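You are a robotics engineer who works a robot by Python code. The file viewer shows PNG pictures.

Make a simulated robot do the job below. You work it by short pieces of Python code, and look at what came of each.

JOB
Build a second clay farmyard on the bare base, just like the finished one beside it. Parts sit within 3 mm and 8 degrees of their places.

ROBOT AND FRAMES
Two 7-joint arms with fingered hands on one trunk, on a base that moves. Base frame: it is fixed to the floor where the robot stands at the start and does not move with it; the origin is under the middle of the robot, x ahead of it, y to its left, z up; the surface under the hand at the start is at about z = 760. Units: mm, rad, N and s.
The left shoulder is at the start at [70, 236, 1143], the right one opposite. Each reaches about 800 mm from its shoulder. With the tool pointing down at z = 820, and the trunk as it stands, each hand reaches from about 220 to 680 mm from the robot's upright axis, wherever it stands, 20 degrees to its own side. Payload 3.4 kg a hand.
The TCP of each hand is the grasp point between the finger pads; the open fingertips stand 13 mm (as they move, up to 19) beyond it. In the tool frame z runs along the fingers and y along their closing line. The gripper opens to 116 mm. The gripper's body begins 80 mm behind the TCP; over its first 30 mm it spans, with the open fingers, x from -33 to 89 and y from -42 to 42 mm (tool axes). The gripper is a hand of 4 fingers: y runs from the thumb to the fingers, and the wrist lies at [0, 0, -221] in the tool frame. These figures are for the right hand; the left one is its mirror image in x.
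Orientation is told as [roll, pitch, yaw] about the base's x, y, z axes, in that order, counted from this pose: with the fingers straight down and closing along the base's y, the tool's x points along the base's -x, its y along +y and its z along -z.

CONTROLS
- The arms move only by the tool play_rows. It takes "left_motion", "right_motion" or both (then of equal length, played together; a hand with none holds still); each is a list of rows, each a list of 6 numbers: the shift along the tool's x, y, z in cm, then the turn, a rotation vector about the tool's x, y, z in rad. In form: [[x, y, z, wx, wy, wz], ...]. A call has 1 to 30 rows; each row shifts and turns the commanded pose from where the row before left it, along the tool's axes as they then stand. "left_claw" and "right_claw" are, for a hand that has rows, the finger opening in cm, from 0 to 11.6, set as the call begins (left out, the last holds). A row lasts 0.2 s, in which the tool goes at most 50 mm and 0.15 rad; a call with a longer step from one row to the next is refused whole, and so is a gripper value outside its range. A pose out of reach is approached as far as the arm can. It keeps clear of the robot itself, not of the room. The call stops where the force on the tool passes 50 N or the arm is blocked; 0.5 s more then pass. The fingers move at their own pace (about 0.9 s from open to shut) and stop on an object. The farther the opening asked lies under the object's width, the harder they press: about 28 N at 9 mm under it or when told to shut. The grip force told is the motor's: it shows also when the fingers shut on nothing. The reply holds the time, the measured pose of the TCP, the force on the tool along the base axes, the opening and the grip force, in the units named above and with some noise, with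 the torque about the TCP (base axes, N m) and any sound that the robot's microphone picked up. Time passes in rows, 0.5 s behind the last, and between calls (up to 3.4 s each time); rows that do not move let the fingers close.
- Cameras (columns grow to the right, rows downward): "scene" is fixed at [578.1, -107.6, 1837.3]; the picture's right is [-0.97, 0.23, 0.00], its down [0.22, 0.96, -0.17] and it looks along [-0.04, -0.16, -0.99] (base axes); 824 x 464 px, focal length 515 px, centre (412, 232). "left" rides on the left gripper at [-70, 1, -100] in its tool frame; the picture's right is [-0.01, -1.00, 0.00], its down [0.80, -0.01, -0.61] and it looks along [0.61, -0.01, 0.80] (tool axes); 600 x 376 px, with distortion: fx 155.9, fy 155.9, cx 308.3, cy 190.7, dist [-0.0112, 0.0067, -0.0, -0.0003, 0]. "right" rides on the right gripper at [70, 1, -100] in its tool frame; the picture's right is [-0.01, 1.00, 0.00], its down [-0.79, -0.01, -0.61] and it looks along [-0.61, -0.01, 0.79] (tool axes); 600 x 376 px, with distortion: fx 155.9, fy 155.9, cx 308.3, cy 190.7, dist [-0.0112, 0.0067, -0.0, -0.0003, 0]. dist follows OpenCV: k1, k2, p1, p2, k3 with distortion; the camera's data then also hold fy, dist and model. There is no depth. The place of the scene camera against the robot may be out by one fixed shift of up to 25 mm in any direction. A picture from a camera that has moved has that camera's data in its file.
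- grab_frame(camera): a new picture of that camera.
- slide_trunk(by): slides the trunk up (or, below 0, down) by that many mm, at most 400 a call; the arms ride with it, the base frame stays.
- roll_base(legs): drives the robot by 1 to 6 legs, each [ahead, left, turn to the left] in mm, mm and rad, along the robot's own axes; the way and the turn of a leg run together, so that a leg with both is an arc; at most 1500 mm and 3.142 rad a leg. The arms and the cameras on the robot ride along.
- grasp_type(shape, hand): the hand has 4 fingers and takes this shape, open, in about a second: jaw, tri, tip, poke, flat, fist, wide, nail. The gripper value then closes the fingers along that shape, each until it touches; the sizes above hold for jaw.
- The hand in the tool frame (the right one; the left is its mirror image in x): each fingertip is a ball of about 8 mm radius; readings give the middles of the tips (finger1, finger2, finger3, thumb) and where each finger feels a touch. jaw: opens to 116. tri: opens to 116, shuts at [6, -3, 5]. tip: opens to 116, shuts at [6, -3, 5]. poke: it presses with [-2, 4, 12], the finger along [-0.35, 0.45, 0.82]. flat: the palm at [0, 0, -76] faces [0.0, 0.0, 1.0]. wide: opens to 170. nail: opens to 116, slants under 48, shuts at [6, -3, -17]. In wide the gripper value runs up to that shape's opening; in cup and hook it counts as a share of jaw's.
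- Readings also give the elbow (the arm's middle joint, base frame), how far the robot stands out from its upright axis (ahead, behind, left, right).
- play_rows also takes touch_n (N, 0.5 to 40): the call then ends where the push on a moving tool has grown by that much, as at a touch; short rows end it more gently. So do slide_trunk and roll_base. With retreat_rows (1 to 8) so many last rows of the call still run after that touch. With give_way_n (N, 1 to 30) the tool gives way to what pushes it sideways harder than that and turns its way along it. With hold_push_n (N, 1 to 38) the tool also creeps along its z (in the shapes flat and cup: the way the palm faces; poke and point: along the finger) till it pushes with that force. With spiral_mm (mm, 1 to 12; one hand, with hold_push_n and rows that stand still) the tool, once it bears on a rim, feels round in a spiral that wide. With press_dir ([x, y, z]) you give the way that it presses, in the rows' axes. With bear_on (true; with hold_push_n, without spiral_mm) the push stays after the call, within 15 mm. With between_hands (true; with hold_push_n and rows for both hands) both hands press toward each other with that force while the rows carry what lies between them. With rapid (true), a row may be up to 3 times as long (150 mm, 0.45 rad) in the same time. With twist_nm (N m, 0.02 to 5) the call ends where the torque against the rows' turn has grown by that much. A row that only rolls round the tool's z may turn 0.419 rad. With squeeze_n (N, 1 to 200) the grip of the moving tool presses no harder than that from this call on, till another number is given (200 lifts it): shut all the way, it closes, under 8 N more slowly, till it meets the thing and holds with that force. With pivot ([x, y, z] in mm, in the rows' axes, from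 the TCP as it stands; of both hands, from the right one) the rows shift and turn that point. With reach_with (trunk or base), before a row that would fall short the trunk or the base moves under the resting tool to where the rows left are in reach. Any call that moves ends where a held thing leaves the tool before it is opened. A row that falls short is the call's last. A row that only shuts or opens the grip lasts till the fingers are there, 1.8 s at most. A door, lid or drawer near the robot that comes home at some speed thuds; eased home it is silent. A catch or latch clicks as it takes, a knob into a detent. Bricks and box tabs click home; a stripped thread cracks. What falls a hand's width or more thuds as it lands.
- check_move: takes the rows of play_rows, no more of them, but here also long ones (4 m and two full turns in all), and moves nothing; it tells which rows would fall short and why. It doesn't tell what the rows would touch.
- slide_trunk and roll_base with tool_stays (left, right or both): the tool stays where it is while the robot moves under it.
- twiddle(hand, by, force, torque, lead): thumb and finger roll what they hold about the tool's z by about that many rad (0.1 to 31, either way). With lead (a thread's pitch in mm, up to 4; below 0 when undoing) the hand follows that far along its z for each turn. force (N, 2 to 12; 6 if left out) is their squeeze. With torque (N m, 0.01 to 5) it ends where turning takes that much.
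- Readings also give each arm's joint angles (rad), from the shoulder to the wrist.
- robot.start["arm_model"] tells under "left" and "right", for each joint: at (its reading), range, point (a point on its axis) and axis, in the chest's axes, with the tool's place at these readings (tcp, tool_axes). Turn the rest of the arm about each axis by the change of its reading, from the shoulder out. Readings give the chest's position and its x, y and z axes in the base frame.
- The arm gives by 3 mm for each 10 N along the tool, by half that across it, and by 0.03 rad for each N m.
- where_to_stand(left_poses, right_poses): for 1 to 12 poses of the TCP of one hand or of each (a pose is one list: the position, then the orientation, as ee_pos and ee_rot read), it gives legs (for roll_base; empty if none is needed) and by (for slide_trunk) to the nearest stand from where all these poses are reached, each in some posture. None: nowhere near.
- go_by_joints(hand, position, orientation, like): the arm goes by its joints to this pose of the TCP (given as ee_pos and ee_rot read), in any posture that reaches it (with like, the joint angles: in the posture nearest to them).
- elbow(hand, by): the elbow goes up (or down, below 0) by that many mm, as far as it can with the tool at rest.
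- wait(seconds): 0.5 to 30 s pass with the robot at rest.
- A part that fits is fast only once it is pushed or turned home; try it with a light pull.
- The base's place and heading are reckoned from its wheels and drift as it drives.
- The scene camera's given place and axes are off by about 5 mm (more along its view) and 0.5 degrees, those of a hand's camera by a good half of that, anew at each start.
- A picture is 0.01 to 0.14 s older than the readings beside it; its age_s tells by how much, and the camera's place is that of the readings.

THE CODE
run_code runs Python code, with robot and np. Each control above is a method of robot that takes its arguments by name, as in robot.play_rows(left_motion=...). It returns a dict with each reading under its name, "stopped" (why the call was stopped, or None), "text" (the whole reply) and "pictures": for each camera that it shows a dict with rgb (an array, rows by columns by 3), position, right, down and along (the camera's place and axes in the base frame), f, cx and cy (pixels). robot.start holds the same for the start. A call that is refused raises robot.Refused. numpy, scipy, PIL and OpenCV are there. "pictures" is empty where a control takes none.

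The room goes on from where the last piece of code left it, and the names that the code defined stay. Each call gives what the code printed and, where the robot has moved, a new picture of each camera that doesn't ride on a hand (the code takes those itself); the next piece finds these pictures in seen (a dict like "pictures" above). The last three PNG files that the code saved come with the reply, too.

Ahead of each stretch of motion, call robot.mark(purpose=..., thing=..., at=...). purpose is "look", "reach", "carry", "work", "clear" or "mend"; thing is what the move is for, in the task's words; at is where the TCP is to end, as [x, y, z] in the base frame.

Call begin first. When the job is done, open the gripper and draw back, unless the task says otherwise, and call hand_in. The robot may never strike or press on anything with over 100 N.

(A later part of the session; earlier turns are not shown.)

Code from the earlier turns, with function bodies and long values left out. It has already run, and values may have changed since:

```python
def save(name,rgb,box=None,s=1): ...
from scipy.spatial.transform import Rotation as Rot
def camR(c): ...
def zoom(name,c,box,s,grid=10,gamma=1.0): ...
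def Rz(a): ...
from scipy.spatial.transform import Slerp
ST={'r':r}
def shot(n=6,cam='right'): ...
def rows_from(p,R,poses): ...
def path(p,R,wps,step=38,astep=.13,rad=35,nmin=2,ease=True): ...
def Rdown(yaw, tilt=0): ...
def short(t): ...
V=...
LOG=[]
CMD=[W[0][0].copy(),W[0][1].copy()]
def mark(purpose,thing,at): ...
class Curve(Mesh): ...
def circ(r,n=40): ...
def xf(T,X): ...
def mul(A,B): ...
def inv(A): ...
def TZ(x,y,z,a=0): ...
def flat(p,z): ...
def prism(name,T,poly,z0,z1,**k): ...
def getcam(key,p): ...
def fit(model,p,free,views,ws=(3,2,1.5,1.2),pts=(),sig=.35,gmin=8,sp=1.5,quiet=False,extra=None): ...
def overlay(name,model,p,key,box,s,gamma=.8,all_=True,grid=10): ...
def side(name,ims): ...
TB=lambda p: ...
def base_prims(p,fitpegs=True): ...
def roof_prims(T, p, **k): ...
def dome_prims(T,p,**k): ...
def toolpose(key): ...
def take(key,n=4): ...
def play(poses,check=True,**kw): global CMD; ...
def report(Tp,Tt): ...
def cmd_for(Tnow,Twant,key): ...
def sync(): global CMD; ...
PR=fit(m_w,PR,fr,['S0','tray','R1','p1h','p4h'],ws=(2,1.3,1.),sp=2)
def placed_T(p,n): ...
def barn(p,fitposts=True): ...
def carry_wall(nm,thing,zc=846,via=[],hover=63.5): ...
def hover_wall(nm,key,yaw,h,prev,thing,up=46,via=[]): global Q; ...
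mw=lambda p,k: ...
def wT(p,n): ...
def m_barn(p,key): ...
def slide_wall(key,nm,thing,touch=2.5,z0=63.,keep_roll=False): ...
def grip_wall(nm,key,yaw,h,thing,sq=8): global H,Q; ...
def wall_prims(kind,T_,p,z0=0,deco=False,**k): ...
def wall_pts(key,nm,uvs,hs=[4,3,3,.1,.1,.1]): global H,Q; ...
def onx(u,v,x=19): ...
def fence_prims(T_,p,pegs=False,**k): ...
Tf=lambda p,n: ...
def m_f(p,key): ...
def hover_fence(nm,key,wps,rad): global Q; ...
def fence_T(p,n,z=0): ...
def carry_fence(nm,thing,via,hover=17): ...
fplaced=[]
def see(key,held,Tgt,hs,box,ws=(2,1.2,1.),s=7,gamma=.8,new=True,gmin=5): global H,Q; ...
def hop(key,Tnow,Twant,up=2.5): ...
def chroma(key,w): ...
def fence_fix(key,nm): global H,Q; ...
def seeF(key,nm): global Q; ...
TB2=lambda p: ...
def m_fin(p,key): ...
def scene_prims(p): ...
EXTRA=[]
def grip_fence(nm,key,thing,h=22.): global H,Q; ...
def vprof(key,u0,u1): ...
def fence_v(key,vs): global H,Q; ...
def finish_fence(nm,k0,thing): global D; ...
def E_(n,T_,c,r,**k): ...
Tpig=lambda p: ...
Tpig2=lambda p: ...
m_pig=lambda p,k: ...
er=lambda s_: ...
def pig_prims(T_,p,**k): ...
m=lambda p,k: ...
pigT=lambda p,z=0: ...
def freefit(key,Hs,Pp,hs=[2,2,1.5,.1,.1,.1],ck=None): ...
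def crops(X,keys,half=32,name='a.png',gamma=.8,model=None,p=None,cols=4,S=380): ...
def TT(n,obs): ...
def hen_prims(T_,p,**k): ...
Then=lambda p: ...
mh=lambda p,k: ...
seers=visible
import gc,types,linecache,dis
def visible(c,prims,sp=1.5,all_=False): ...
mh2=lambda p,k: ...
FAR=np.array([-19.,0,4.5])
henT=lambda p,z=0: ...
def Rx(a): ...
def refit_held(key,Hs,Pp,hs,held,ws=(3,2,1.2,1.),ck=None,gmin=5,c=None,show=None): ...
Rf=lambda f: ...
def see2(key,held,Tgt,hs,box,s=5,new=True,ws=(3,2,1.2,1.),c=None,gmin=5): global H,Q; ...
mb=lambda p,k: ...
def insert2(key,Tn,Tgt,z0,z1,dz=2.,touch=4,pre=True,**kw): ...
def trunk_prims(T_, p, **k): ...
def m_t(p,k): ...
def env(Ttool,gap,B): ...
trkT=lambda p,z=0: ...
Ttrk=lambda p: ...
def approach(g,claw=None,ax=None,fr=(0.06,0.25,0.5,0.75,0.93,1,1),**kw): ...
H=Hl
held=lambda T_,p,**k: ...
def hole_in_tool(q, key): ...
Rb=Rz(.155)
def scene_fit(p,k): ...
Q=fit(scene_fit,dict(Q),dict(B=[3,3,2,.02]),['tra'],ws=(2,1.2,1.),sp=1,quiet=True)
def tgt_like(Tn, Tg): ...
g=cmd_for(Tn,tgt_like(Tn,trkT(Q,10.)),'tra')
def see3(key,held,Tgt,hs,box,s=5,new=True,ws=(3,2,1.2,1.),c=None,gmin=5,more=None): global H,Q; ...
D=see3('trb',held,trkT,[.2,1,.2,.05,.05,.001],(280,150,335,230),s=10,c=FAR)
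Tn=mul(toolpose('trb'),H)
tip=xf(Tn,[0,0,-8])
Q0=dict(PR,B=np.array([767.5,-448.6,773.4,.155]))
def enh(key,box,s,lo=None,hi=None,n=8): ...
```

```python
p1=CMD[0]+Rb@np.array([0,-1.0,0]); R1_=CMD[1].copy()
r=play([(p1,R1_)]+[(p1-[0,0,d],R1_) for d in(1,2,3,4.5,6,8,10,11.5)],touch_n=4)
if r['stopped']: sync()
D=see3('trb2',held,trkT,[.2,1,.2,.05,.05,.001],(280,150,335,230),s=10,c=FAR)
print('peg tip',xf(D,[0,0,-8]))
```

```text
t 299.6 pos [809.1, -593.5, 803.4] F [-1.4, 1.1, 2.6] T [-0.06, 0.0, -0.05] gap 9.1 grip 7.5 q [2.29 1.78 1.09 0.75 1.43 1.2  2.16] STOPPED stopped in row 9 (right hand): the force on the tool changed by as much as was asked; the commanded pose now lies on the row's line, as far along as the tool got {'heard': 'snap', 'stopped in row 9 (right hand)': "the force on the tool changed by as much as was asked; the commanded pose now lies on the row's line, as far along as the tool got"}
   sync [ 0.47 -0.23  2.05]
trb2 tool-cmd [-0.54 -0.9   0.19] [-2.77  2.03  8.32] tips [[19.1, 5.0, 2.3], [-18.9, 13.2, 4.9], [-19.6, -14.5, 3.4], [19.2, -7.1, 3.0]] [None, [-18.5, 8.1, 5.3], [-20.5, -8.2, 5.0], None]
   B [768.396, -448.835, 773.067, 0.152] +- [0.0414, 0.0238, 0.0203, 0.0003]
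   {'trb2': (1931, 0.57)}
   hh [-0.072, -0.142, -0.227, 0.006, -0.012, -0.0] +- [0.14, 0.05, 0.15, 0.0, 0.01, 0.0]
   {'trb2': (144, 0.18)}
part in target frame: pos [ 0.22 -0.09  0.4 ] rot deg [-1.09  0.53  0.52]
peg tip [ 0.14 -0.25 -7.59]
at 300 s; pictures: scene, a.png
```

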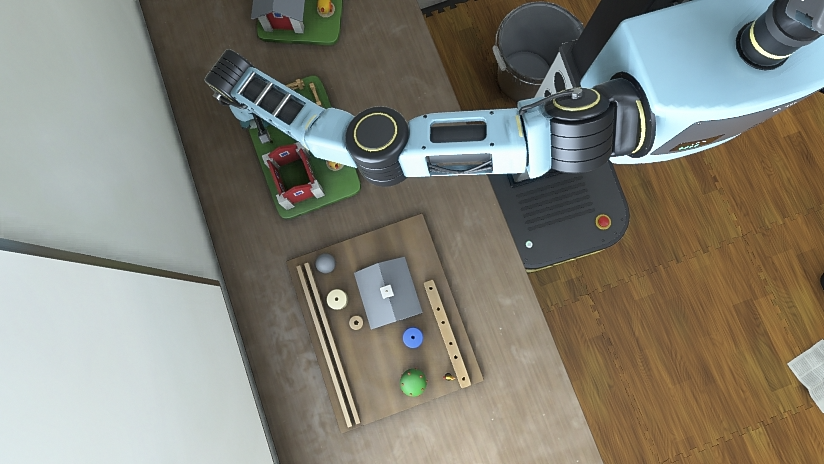

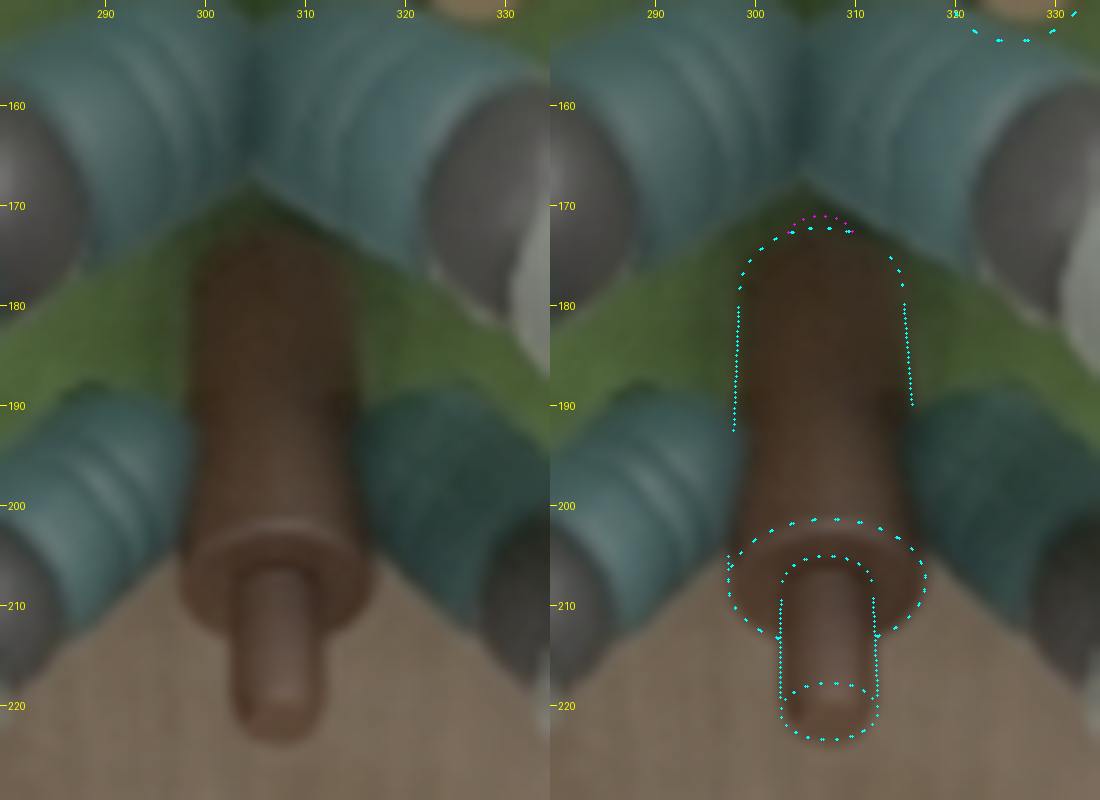

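```python
print(ST['r']['text'][-900:])
for L in LOG:
    t=L.get('text','')
    F=np.array(L.get('right_ft_force',[0,0,0]))
    if 'heard' in t or L.get('stopped') or np.linalg.norm(F)>2.5:
        print(L['time'],np.round(xf(inv(TB(PR)),L['right_ee_pos']),1).tolist(),F.tolist(),'gap',L['right_finger_gap'],'HEARD '+str(L.get('heard')) if 'heard' in t else '', (L.get('stopped') or '')[:20])
```

```text
9, -1.413]
right_ft_force: [-1.4, 1.1, 2.6]
right_torque: [-0.06, 0.0, -0.05]
right_finger_gap: 9.1
right_grip_force: 7.5
right_shape: tip
right_fingertips: [[19.1, 5.0, 2.3], [-18.9, 13.2, 4.9], [-19.6, -14.5, 3.4], [19.2, -7.1, 3.0]]
right_touch: [-, [-18.5, 8.1, 5.3], [-20.5, -8.2, 5.0], -]
right_joint angles: [2.295, 1.778, 1.087, 0.752, 1.433, 1.197, 2.162]
right_elbow: [582.2, -365.7, 1098.4]
right joints allow a turn about the tool's z of: [0.698, -5.061]
trunk travel left (down, up): [-649.0, 291.0]
robot x, y, heading: [86.1, -404.7, 1.647]
stands out: [646.0, 272.0, 362.0, 761.0]
chest position: [85.3, -403.6, 1141.6]
chest axes: [[-0.0754, 0.9971, -0.0015], [-0.9971, -0.0754, 0.0012], [0.001, 0.0016, 1.0]]
heard: snap
stopped in row 9 (right hand): the force on the tool changed by as much as was asked; the commanded pose now lies on the row's line, as far along as the tool got
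36.6 [37.7, 61.0, 32.5] [-0.2, 0.8, 0.1] gap 7.7  stopped in row 5 (ri
37.6 [36.8, 62.3, 32.4] [1.7, 1.3, 8.2] gap 7.9  
54.7 [-33.1, 62.6, 36.4] [-0.8, -0.7, 0.6] gap 9.8  stopped in row 11 (r
70.4 [39.5, -25.1, 33.9] [0.1, 0.5, -0.5] gap 4.6  stopped in row 10 (r
88.2 [-15.5, -44.1, 34.0] [0.4, -0.5, 1.0] gap 7.8  stopped in row 11 (r
105.8 [1.6, -44.4, 72.4] [-0.1, 1.3, -0.4] gap 2.6  stopped in row 21 (r
120.9 [1.1, 43.5, 131.8] [0.5, -0.9, 3.8] gap 1.9  stopped in row 5 (ri
128.5 [-0.5, 43.2, 72.2] [-0.5, 0.2, -0.3] gap 1.2  stopped in row 23 (r
148.1 [36.2, 1.0, 44.1] [0.0, -0.5, 0.4] gap 0.0  stopped in row 23 (r
167.3 [-32.4, 0.7, 40.9] [-0.6, 0.1, -0.4] gap 4.0  stopped in row 23 (r
182.5 [-53.1, -191.5, 38.1] [-0.5, -0.1, 2.8] gap 8.5  stopped in row 7 (ri
187.8 [-53.7, -189.8, 29.1] [-0.1, 0.1, 1.4] gap 8.4  stopped in row 12 (r
188.8 [-54.1, -189.7, 28.8] [1.2, -0.3, 5.1] gap 8.4  
207.4 [-98.3, -151.6, 28.6] [0.2, -2.2, -0.8] gap 5.7  stopped in row 12 (r
224.6 [-98.2, -81.2, 31.0] [-1.1, -0.6, 1.3] gap 4.3  stopped in row 12 (r
240.5 [-49.8, -119.7, 26.7] [-1.9, 2.0, 1.1] gap 11.4  
265.2 [-87.5, 11.1, 37.4] [-0.1, 0.5, 3.3] gap 7.9  stopped in row 10 (r
272.6 [-88.1, 12.3, 24.8] [0.4, 2.7, 1.9] gap 7.9  
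299.6 [17.7, -149.6, 30.1] [-1.4, 1.1, 2.6] gap 9.1 HEARD snap stopped in row 9 (ri
at 300 s; pictures: none, as the robot has not moved
```

```python
for L in LOG:
    if 30<L['time']<45 or 184<L['time']<192:
        print(L['time'],np.round(xf(inv(TB(PR)),L['right_ee_pos']),1).tolist(),L['right_ft_force'],'gap',L['right_finger_gap'],L['right_grip_force'])
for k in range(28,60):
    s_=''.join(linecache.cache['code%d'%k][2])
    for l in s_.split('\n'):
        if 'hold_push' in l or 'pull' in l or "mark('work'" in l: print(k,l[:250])
overlay('b.png',see3.sf,Q,'trb2',(100,0,400,240),4,gamma=.7)
print(robot.start.keys()); print(robot.start['text'][-600:])
```

```text
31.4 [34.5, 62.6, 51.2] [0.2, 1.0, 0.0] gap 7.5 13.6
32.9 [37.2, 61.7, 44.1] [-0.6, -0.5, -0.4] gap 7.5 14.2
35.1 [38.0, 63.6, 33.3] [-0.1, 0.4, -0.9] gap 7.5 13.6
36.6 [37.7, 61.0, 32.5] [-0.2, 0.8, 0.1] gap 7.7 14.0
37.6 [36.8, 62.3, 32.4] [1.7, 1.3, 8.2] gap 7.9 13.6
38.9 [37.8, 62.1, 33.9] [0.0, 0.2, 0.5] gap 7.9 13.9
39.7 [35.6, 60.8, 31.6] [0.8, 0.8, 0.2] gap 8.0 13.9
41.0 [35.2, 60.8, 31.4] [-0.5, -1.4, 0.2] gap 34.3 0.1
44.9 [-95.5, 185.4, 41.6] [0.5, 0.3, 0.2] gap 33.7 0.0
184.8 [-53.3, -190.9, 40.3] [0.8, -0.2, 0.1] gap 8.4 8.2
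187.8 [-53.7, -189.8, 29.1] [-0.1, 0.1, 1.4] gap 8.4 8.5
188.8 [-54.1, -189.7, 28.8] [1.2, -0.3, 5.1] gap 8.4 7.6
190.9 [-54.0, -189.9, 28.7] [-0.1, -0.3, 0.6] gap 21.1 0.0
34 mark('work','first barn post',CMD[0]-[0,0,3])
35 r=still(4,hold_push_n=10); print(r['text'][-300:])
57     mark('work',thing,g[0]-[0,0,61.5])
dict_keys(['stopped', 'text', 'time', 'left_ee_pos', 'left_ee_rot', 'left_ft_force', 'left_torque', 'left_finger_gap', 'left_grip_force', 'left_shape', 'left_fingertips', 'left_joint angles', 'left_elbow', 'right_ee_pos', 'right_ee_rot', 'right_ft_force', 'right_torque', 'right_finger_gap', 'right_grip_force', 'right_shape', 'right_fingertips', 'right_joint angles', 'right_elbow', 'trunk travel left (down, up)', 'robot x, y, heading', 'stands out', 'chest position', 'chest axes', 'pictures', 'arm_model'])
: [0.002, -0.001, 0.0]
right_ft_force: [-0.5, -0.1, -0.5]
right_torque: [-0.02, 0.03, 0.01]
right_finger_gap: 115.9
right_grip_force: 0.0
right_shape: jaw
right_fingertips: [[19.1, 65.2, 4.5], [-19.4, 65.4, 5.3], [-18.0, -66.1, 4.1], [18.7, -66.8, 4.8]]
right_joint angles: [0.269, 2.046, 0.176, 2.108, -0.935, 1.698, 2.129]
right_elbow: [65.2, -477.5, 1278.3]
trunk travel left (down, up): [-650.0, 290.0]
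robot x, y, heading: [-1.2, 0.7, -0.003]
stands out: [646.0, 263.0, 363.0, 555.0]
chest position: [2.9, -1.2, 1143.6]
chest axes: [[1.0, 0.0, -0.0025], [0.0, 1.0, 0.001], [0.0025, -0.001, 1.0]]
at 300 s; pictures: b.png
```

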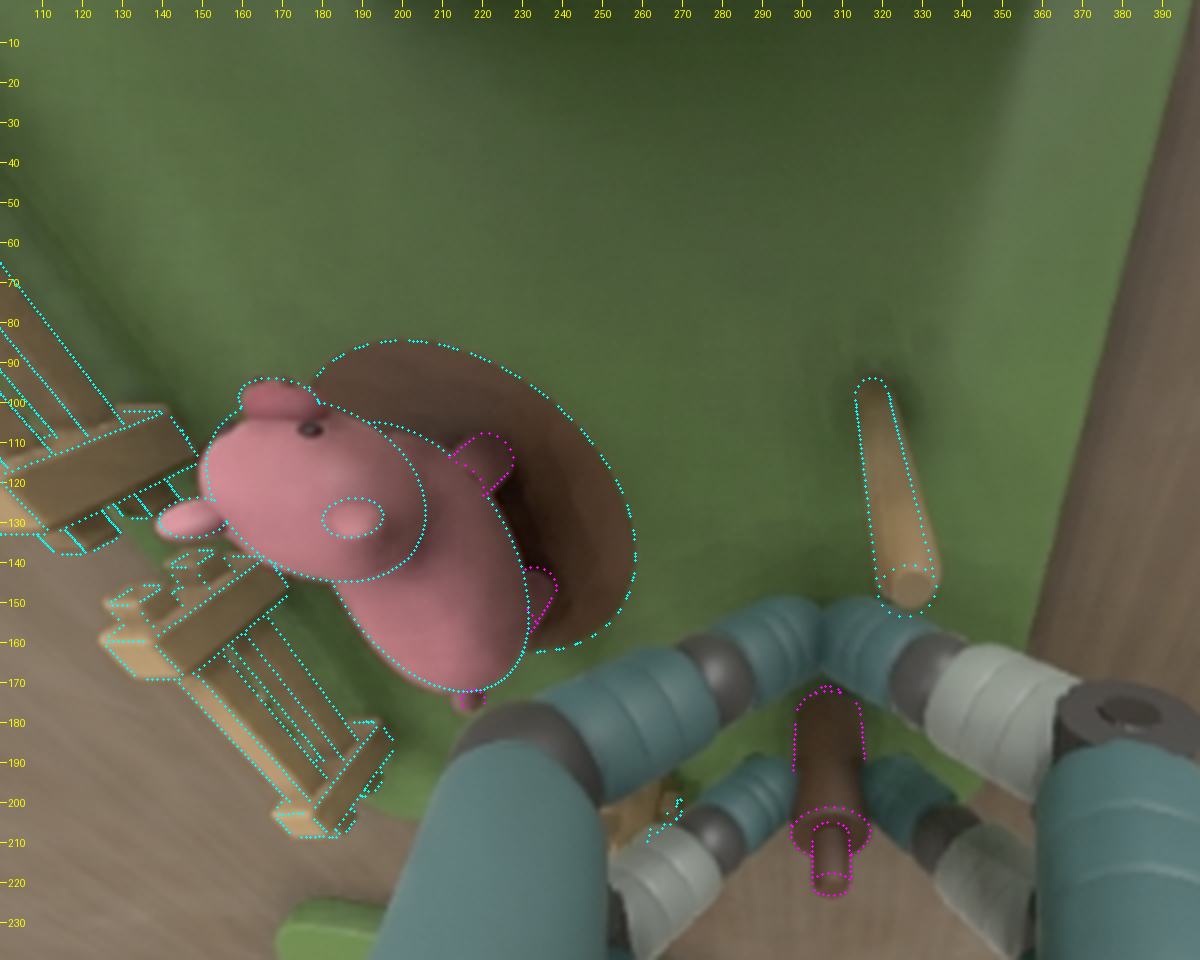

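```python
mark('work','tree trunk',CMD[0]+[0,0,2])
z0=ST['r']['right_ee_pos'][2]; c0=CMD[0].copy()
r=play([(c0+[0,0,d],CMD[1]) for d in(1,1.8,2.5,2.5,2.5)],check=False)
take('trp')
print(r['text'][-200:])
side('a.png',[enh('trb2',(285,160,330,230),10),enh('trp',(285,160,330,230),10)])
```

```text
t 300.8 pos [807.5, -593.0, 803.8] F [0.82, 0.6, -1.51] T [0.07, -0.01, 0.0] gap 9.0 grip 8.4 q [2.3  1.77 1.09 0.77 1.43 1.2  2.15]  
trp tool-cmd [-1.45 -0.28 -3.02] [-0.29  3.09  8.13] tips [[19.1, 5.0, 2.3], [-18.6, 14.3, 5.4], [-19.6, -14.5, 3.4], [19.2, -7.1, 3.0]] [None, [-18.6, 7.2, 4.3], [-19.8, -7.8, 5.3], None]
ading: [86.2, -404.7, 1.647]
stands out: [646.0, 272.0, 361.0, 761.0]
chest position: [88.1, -402.9, 1141.2]
chest axes: [[-0.0754, 0.9971, -0.0012], [-0.9971, -0.0754, 0.0023], [0.0022, 0.0014, 1.0]]
at 301 s; pictures: scene, a.png
```

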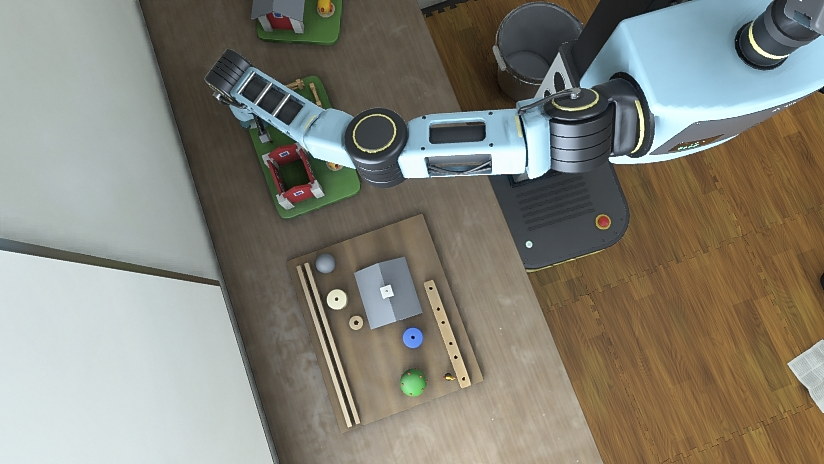

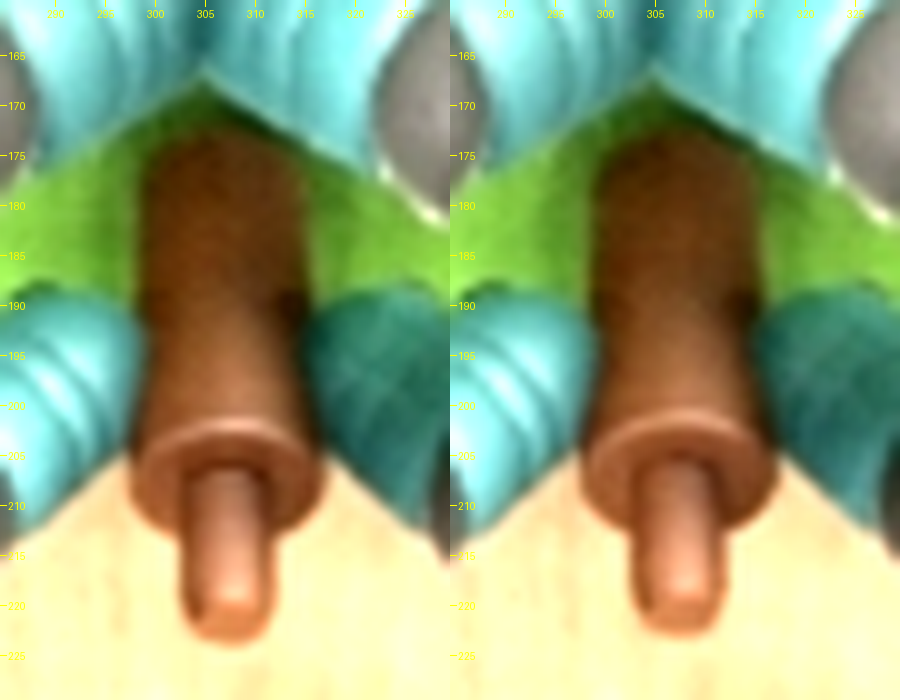

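```python
EXTRA.append(lambda p:trunk_prims(trkT(p),p,fit=False)[:2])
def ring_prims(T_,p,**k):
    return [prism('ring',T_,circ(p['ringr'],48),0,p['ringh'],**k),Curve('rhole',xf(T_,flat(circ(p['ringhole'],16),p['ringh'])),fit=k.get('fit',True))]
Tring=lambda p,n:TZ(p[n][0],p[n][1],p['zt'])
m_r=lambda p,k:ring_prims(Tring(p,'blue'),p)+ring_prims(Tring(p,'cream'),p)+dome_prims(Tring(p,'dome'),p)+roof_prims(TZ(p['roof'][0],p['roof'][1],p['zt']+p['re'],p['roof'][2]),p,fit=False)+([] if k in('trl',) else trunk_prims(TZ(p['trk'][0],p['trk'][1],p['zt']+p['thz']),p,fit=False))
RK=['henh','heng','trh','trg','R1','tray','pigh','pigg','p1h']
df={'d_'+k:[1.5,1.5,1.5,3,3,3] for k in RK if k not in('R1','tray')}
Qr=fit(m_r,dict(PR),dict(blue=[3,3],cream=[3,3],dome=[3,3],**df),RK,ws=(4,3),quiet=True,sp=2)
Qr=fit(m_r,Qr,dict(blue=[3,3],cream=[3,3],dome=[3,3],ringr=1,ringh=2,ringhole=.5,dr=1,dh=3,dz=2,**df),RK,ws=(3,2,1.2),sp=2)
crops([600,-78,782],['henh','trh','pigh','R1'],30,model=m_r,p=Qr)
crops([738,-220,782],['trh','trg','p1h','tray'],60,model=m_r,p=Qr,name='b.png')
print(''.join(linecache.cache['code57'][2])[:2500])
```

```text
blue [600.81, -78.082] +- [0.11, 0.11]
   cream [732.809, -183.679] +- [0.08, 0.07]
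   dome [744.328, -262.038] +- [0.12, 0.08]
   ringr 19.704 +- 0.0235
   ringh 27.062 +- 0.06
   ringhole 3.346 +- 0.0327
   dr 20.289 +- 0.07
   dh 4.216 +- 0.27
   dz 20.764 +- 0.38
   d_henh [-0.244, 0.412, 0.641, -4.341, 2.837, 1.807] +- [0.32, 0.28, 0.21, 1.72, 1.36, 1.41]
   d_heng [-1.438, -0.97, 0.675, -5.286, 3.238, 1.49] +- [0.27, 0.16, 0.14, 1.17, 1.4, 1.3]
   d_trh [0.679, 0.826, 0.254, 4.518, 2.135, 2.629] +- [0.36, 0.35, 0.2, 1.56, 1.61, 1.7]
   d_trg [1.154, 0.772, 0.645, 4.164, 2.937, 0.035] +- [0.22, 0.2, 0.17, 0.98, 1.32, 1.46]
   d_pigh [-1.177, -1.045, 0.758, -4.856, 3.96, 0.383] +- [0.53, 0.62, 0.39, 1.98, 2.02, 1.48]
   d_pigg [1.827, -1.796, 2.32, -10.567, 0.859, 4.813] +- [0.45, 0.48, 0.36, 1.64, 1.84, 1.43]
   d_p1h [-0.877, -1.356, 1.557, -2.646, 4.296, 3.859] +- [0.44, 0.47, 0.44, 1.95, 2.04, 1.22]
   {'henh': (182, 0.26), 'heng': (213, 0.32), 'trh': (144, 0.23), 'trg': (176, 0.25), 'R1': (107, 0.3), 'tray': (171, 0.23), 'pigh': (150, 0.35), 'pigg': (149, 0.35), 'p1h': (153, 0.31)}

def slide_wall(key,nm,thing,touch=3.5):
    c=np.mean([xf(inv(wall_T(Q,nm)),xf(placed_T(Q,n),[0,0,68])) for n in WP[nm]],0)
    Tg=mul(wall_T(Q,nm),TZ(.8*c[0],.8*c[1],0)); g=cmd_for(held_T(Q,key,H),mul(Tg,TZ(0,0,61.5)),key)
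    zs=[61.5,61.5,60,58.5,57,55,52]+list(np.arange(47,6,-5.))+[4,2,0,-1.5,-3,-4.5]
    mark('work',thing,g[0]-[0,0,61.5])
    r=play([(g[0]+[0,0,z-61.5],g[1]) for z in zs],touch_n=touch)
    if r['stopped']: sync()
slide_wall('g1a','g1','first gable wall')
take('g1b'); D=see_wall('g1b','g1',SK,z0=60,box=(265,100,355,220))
at 301 s; pictures: a.png, b.png
```

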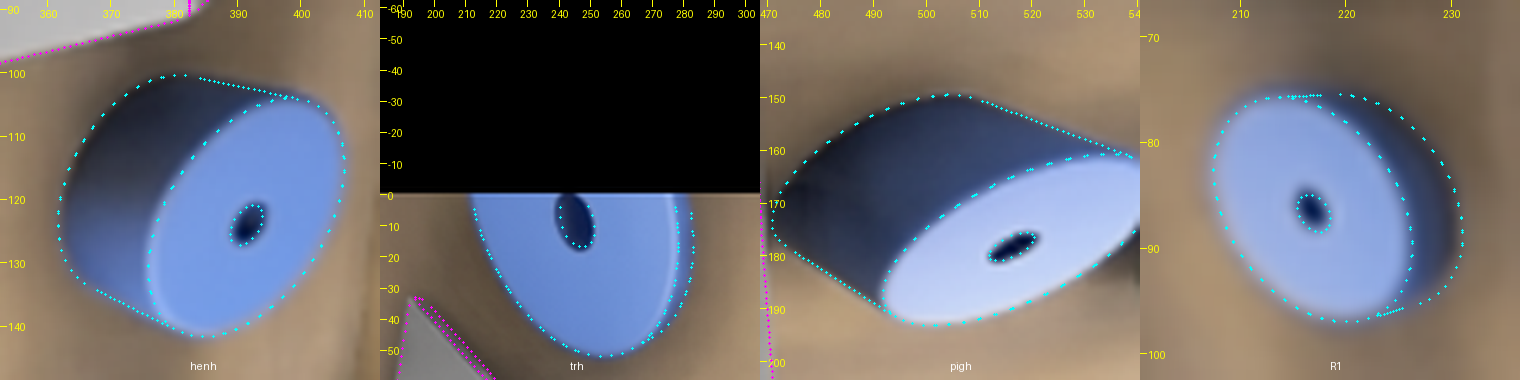

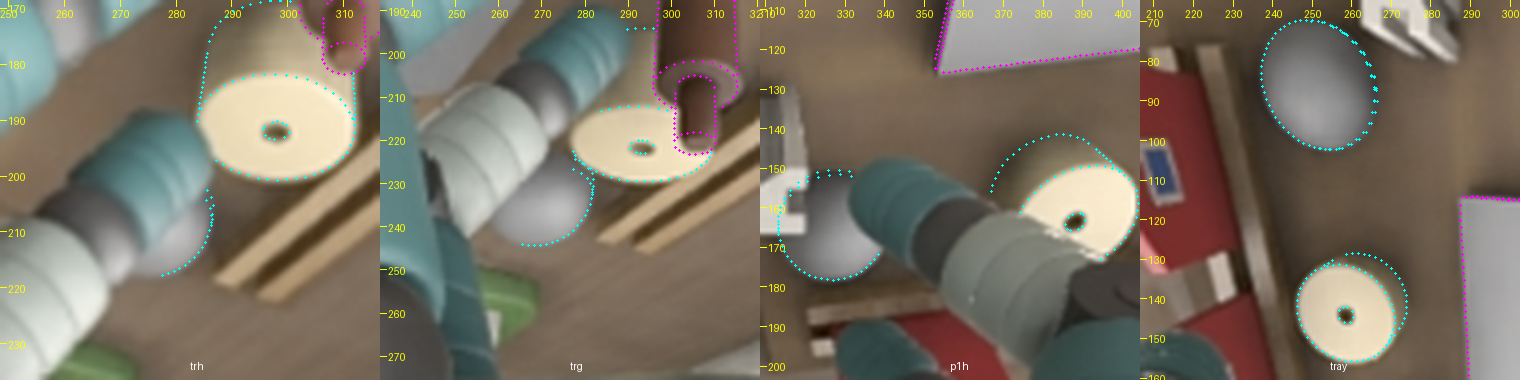

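```python
for k in ['blue','cream','dome','ringr','ringh','ringhole','dr','dh','dz']: PR[k]=np.array(Qr[k])
def m_s(p,k):
    T0=mul(TB2(p),TZ(p['sil'][0],p['sil'][1],0))
    return ring_prims(T0,p)[:1]+ring_prims(mul(T0,TZ(0,0,p['s1'])),p)[:1]+dome_prims(mul(T0,TZ(0,0,p['s2'])),p)
Qs=dict(PR,sil=np.array([24.,-98]),s1=np.array(28.),s2=np.array(56.))
Qs=fit(m_s,Qs,dict(sil=[2,2],s1=2,s2=3),['m1','m2'],ws=(3,2,1.2),sp=1)
crops(xf(TB2(PR),[24,-98,42]),['m1','m2'],48,model=m_s,p=Qs,S=600)
# the dowel, with its own tilt, from views in which the base is well fixed
DK=['base','tra','trb','trb2','piga','F1a','F2a','p2a','p3a','g1a','R1']
print([(d,k,uv) for d,k,uv in seers(xf(TB(PR),[24,-98,50]),330)])
```

```text
sil [24.166, -98.167] +- [0.06, 0.04]
   s1 28.97 +- 0.14
   s2 57.333 +- 0.09
   {'m1': (220, 0.31), 'm2': (277, 0.3)}
[(76, 'trp', [326.0, 131.0]), (77, 'trb2', [324.0, 129.0]), (85, 'trb', [323.0, 122.0]), (85, 'trb8', [323.0, 122.0]), (89, 'p3c', [349.0, 63.0]), (93, 'tra', [322.0, 112.0]), (100, 'p3a', [337.0, 65.0]), (101, 'p3b', [341.0, 68.0]), (136, 'pigb', [199.0, 218.0]), (148, 'p4b', [245.0, 233.0]), (152, 'piga', [217.0, 194.0]), (158, 'F3az', [107.0, 174.0]), (158, 'p4a', [250.0, 215.0]), (162, 'F3a', [124.0, 163.0]), (162, 'g1b', [252.0, 189.0]), (163, 'w3b', [325.0, 26.0]), (166, 'w3a', [323.0, 21.0]), (169, 'w4b', [225.0, 19.0]), (175, 'w4a', [232.0, 26.0]), (195, 'F1e', [399.0, 262.0]), (195, 'F1f', [398.0, 262.0]), (195, 'F2az', [169.0, 247.0]), (196, 'F1b', [398.0, 254.0]), (197, 'F1c', [394.0, 254.0]), (197, 'F2a', [174.0, 234.0]), (198, 'F1a', [393.0, 249.0]), (198, 'F2a0', [179.0, 235.0]), (199, 'F1d', [393.0, 250.0]), (211, 'g2f', [168.0, 189.0]), (214, 'base', [247.0, 136.0]), (214, 'g1a', [265.0, 160.0]), (243, 'henb2', [398.0, 243.0]), (245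, 'henb', [391.0, 235.0]), (247, 'g2c', [196.0, 164.0]), (248, 'g2a', [203.0, 158.0]), (249, 'g2d', [191.0, 168.0]), (250, 'g2b', [198.0, 165.0]), (251, 'g2e', [198.0, 163.0]), (251, 'hena', [383.0, 234.0]), (251, 'hena2', [383.0, 234.0]), (316, 'p1g0', [76.0, 258.0]), (316, 'p1g1', [76.0, 258.0])]
at 301 s; pictures: a.png
```

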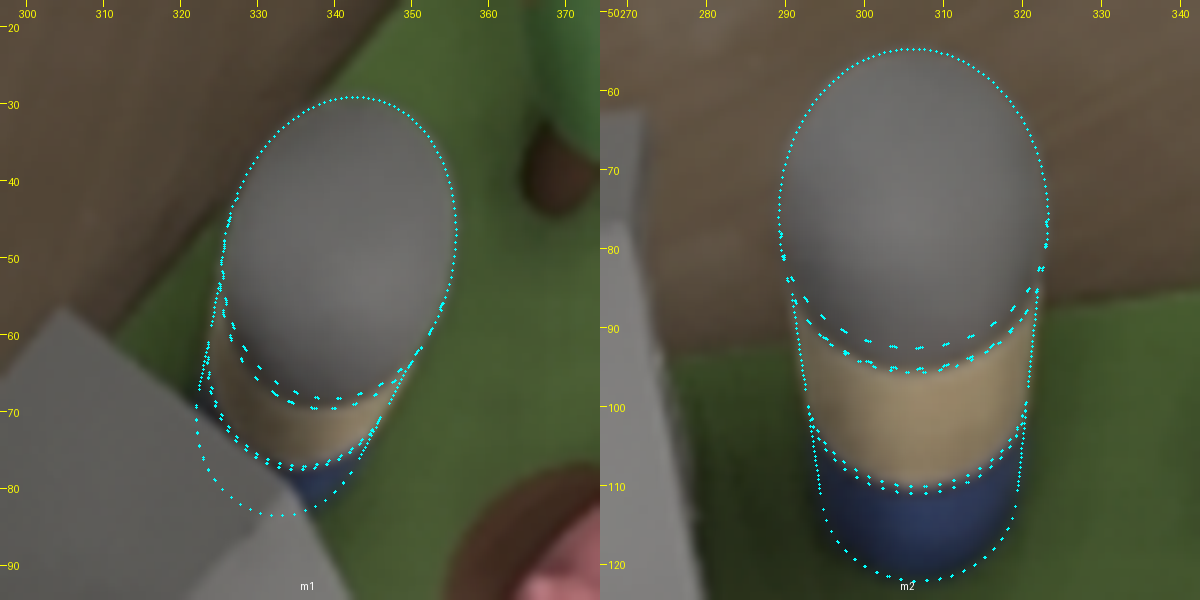

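```python
DK=['base','tra','trb2','piga','pigb','p3a','p4a','F3a','g1a','w4a']
PR['dtl']=np.zeros(2)
def dowel(p,**k):
    T_=mul(TB(p),(np.r_[p['dow'],0],Rot.from_rotvec([-p['dtl'][1]/66,p['dtl'][0]/66,0]).as_matrix()))
    return prism('dow',T_,circ(p['rdow'],16),0,p['hdow'],**k)
def m_dw(p,k):
    pr=[x for x in base_prims(p) if x.name!='dow']+[dowel(p)]
    if k in('tra','trb2','piga','pigb'): pr+=barn(p,False)+sum([fence_prims(fence_T(p,n,1.5),p,fit=True) for n in fplaced],[])
    elif k in('F3a','g1a','w4a'): pr+=barn(p,False)
    if k in('tra','trb2'): pr+=pig_prims(pigT(p),p)+[x for x in trunk_prims(trkT(p,10),p,fit=False)]
    if k in('piga','pigb'): pr+=pig_prims(pigT(p,24 if k=='piga' else 0),p,fit=False)
    return pr
df={'d_'+k:[2,2,2,4,4,4] for k in DK if k!='base'}
Qd=fit(m_dw,dict(PR),dict(**df),DK,ws=(4,2.5),quiet=True,sp=2)
Qd=fit(m_dw,Qd,dict(dow=[.3,.3],dtl=[1,1],hdow=2,rdow=.3,**df),DK,ws=(2,1.2),sp=2,quiet=True)
print({k:Qd[k] for k in('dow','dtl','hdow','rdow')},{k:fit.sd[k] for k in('dow','dtl','hdow','rdow')})
crops(xf(TB(PR),[24,-98,45]),['base','tra','trb2','piga','pigb','p3a','p4a','F3a'],24,model=m_dw,p=Qd)
```

```text
{'dow': array([ 24.31, -97.92]), 'dtl': array([0.01, 0.04]), 'hdow': 66.9179927007244, 'rdow': 3.1212091106142963} {'dow': array([0.06, 0.07]), 'dtl': array([0.09, 0.09]), 'hdow': 0.1267766860597753, 'rdow': 0.019195503840928857}
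at 301 s; pictures: a.png
```

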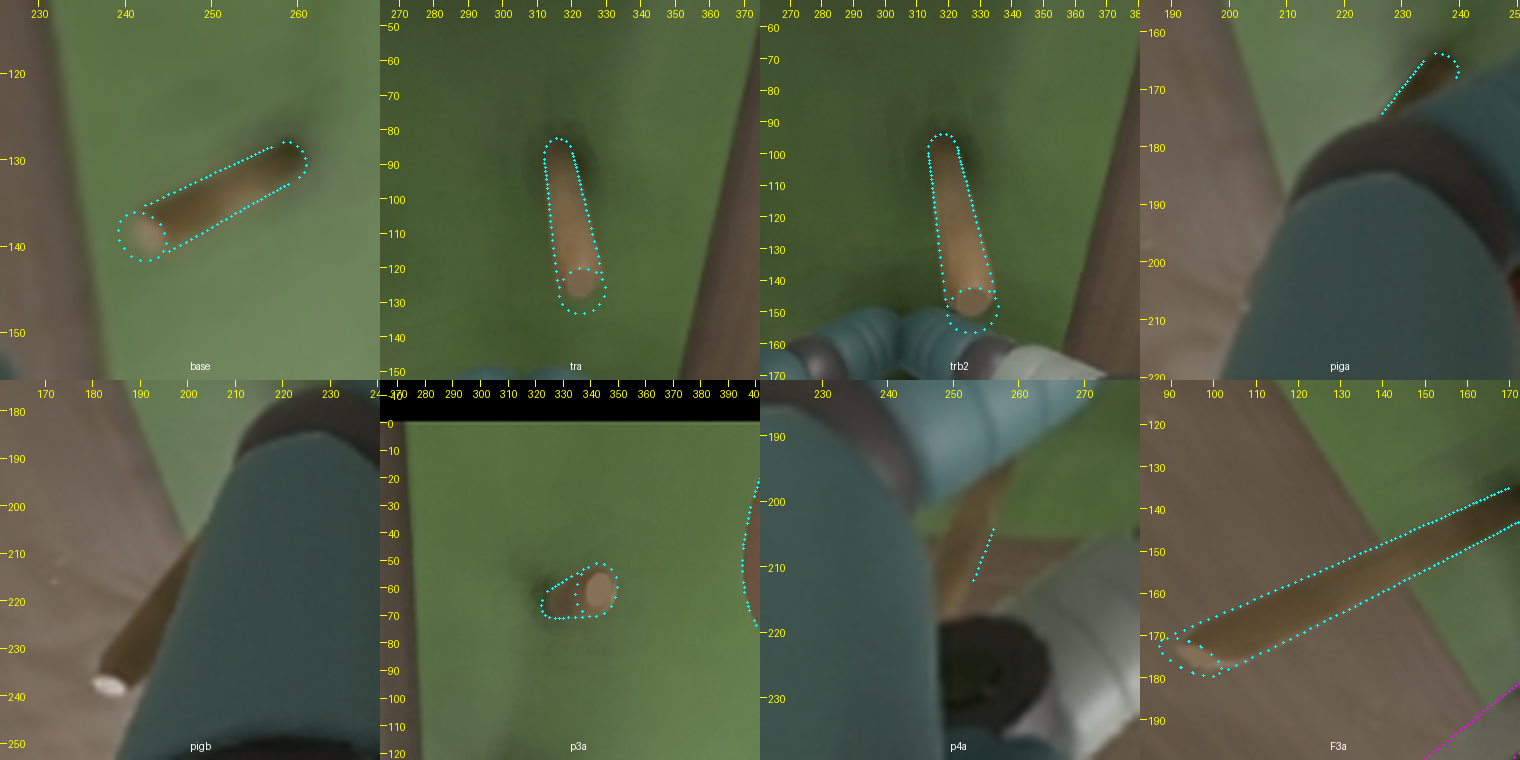

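```python
PR['dow']=np.array([24.2,-98.]); PR['rdow']=np.array(3.05); PR['hdow']=np.array(64.); PR['ringh']=np.array(27.4)
_bp0=base_prims
def base_prims(p,fitpegs=True):
    return _bp0(p,fitpegs)+[Curve('dowtop',xf(TB(p),flat(circ(2.05,12)+p['dow'],66.9)),fit=fitpegs)]
YR=-1.0
Tblue=lambda p:TZ(p['blue'][0],p['blue'][1],p['zt'],YR)
Gring=(np.array([0,0,19.5])-Rdown(0)@np.array([0,0,4.5]),Rdown(0))
siloT=lambda p,z=0:mul(TB(p),TZ(p['dow'][0],p['dow'][1],z,-np.pi/2))
Tg=mul(Tblue(PR),Gring); hov=(Tg[0]+[0,0,42],Tg[1])
p0=CMD[0].copy(); R0=CMD[1].copy(); sl=Slerp([0,1],Rot.from_matrix([R0,Tg[1]]))
wps=[(np.r_[p0[:2],897],R0),(p0*[.5,.5,0]+hov[0]*[.5,.5,0]+[0,0,897],sl(.5).as_matrix()),(hov[0]+[8,-20,35],Tg[1]),hov]
chain=wps+[Tg,(Tg[0]+[0,0,110],Tg[1]),mul(siloT(PR,80),Gring),mul(siloT(PR,0),Gring)]
print(short(robot.check_move(right_motion=rows_from(p0,R0,chain))['text']))
mark('clear','tree trunk',wps[0][0])
pa=p0-[0,0,1.2]
play([(pa,R0)]*2,check=False,right_claw=3.4)
mark('reach','blue silo ring',Tg[0])
poses=path(pa,R0,wps,44,.13,[35,60,25]); print([p[0].round().tolist() for p in poses])
play(poses+[poses[-1]])
take('blh')
m_bl=lambda p,k:ring_prims(Tblue(p),p)
Q=fit(m_bl,dict(PR),dict(blue=[4,4],zt=1.5),['blh'],ws=(4,3,2,1.2),sp=1)
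box=(240,90,380,230)
side('a.png',[zoom(None,V['blh'],box,5),overlay(None,m_bl,Q,'blh',box,5)])
save('b.png',V['blh']['rgb'],None,2)
```

```text
every row is in reach
t 301.8 pos [807.0, -594.8, 803.5] F [-1.1, 0.0, 0.2] T [-0.01, -0.03, 0.01] gap 35.0 grip 0.0 q [2.29 1.77 1.09 0.76 1.44 1.2  2.15]  
[[808.0, -593.0, 825.0], [808.0, -593.0, 867.0], [798.0, -570.0, 896.0], [783.0, -530.0, 897.0], [767.0, -491.0, 897.0], [751.0, -452.0, 897.0], [735.0, -413.0, 897.0], [719.0, -373.0, 897.0], [704.0, -334.0, 895.0], [688.0, -295.0, 892.0], [672.0, -256.0, 887.0], [657.0, -217.0, 883.0], [641.0, -178.0, 878.0], [625.0, -139.0, 874.0], [610.0, -101.0, 865.0], [603.0, -84.0, 845.0], [601.0, -78.0, 834.0]]
t 305.8 pos [598.5, -77.6, 833.5] F [0.5, 0.9, 0.9] T [0.0, 0.01, 0.0] gap 34.5 grip 0.2 q [2.   0.13 2.12 1.92 1.29 0.89 2.38]  
blh tool-cmd [-2.75 -1.07 -1.72] [-4.23  4.64  5.75] tips [[19.0, 24.4, 5.0], [-18.7, 24.9, 4.7], [-18.8, -25.9, 6.0], [19.1, -24.5, 4.2]] None
   blue [600.757, -78.5] +- [0.07, 0.1]
   zt 766.9 +- 0.25
   {'blh': (162, 0.26)}
at 306 s; pictures: scene, a.png, b.png
```

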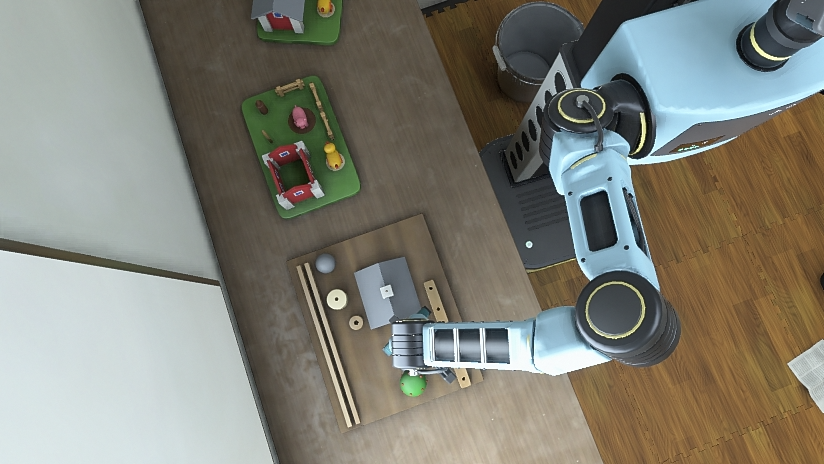

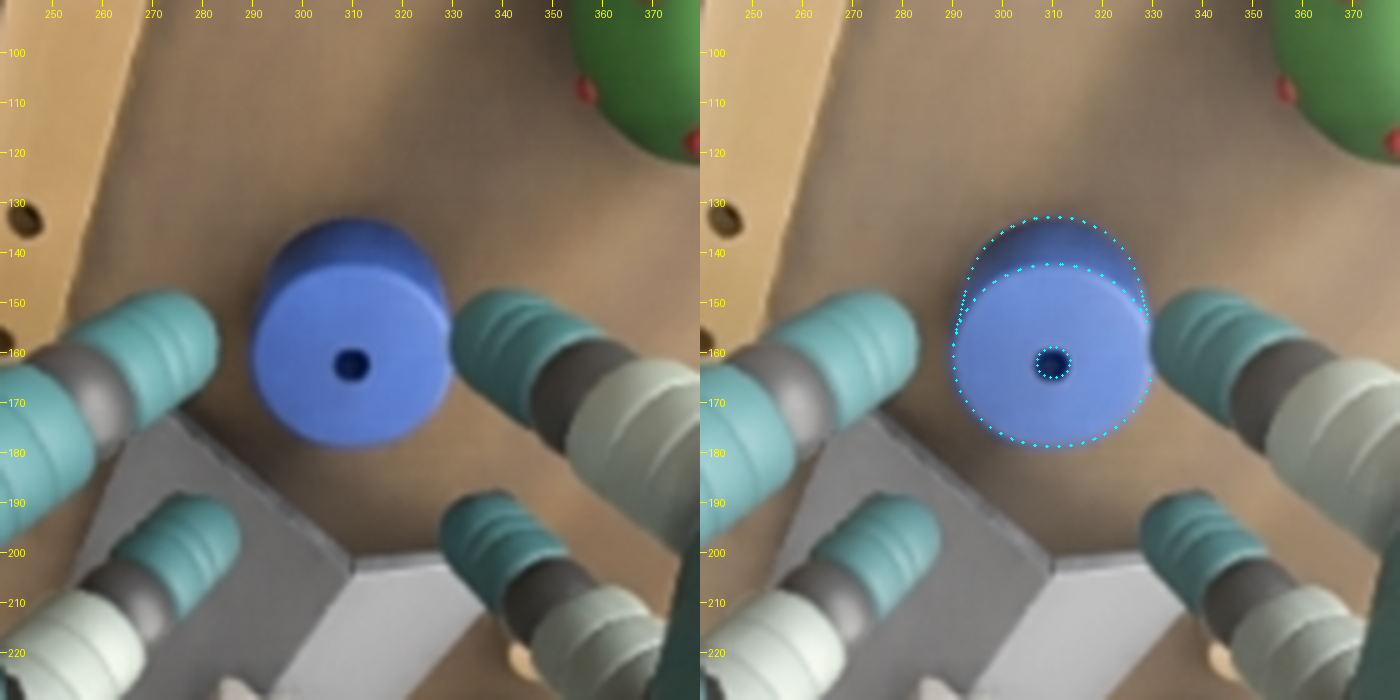

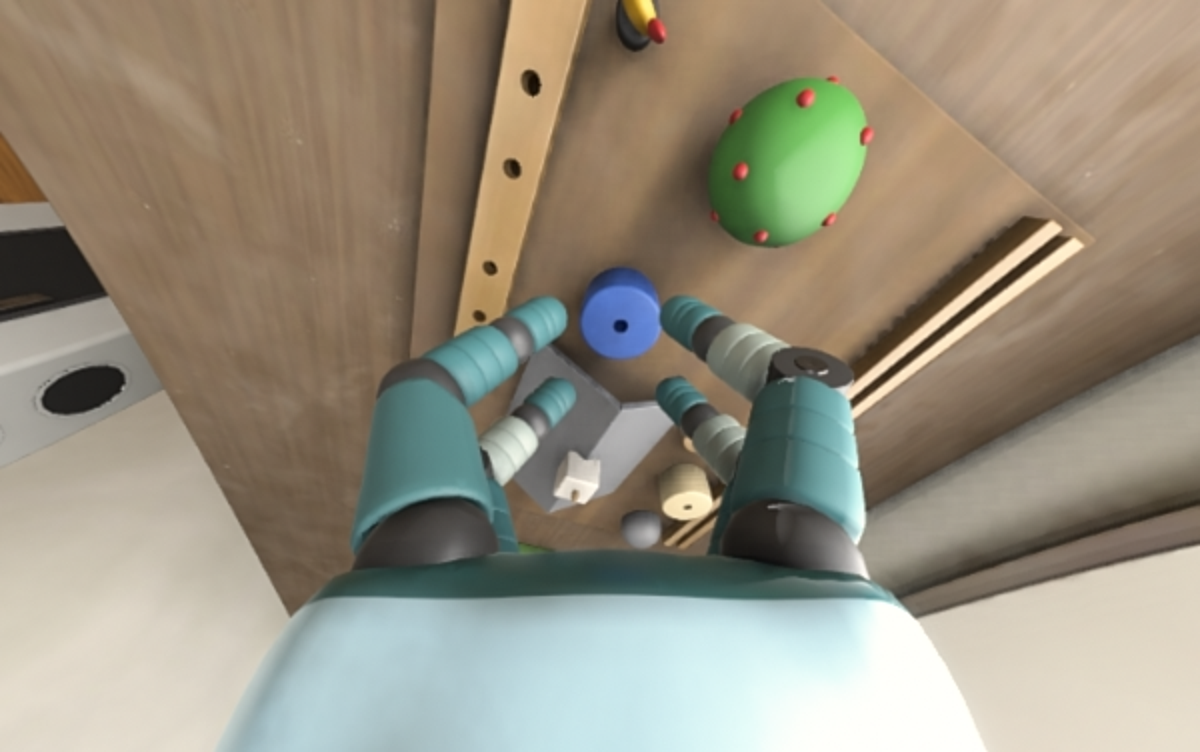

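```python
Qp=dict(Q)
g=cmd_for(toolpose('blh'),mul(Tblue(Qp),Gring),'blh'); print(g[0],CMD[0])
mark('reach','blue silo ring',g[0])
approach(g,ax=[0,0,-1])
take('blg')
Q=fit(m_bl,dict(Qp,d_blg=np.zeros(6)),dict(blue=[4,4],zt=1.),['blg'],ws=(4,3,2,1.2),sp=1)
box=(250,120,370,240)
side('a.png',[zoom(None,V['blg'],box,6),overlay(None,m_bl,Q,'blg',box,6)])
D=report(toolpose('blg'),mul(Tblue(Q),Gring))
```

```text
[603.5  -77.45 792.64] [600.81 -78.08 833.7 ]
t 307.5 pos [602.3, -78.0, 791.9] F [-0.1, 0.0, 0.3] T [-0.01, 0.03, -0.01] gap 34.5 grip 0.0 q [1.94 0.21 2.21 1.87 1.36 0.8  2.35]  
blg tool-cmd [-3.   -1.55 -1.51] [-0.89 -4.08  3.3 ] tips [[19.0, 24.4, 5.0], [-18.7, 24.9, 4.7], [-18.8, -25.9, 6.0], [19.1, -24.5, 4.2]] None
   blue [599.976, -78.884] +- [0.05, 0.07]
   zt 767.52 +- 0.13
   {'blg': (213, 0.3)}
part in target frame: pos [-0.38  0.38  0.39] rot deg [-0.52 -0.11  0.14]
at 308 s; pictures: scene, a.png
```

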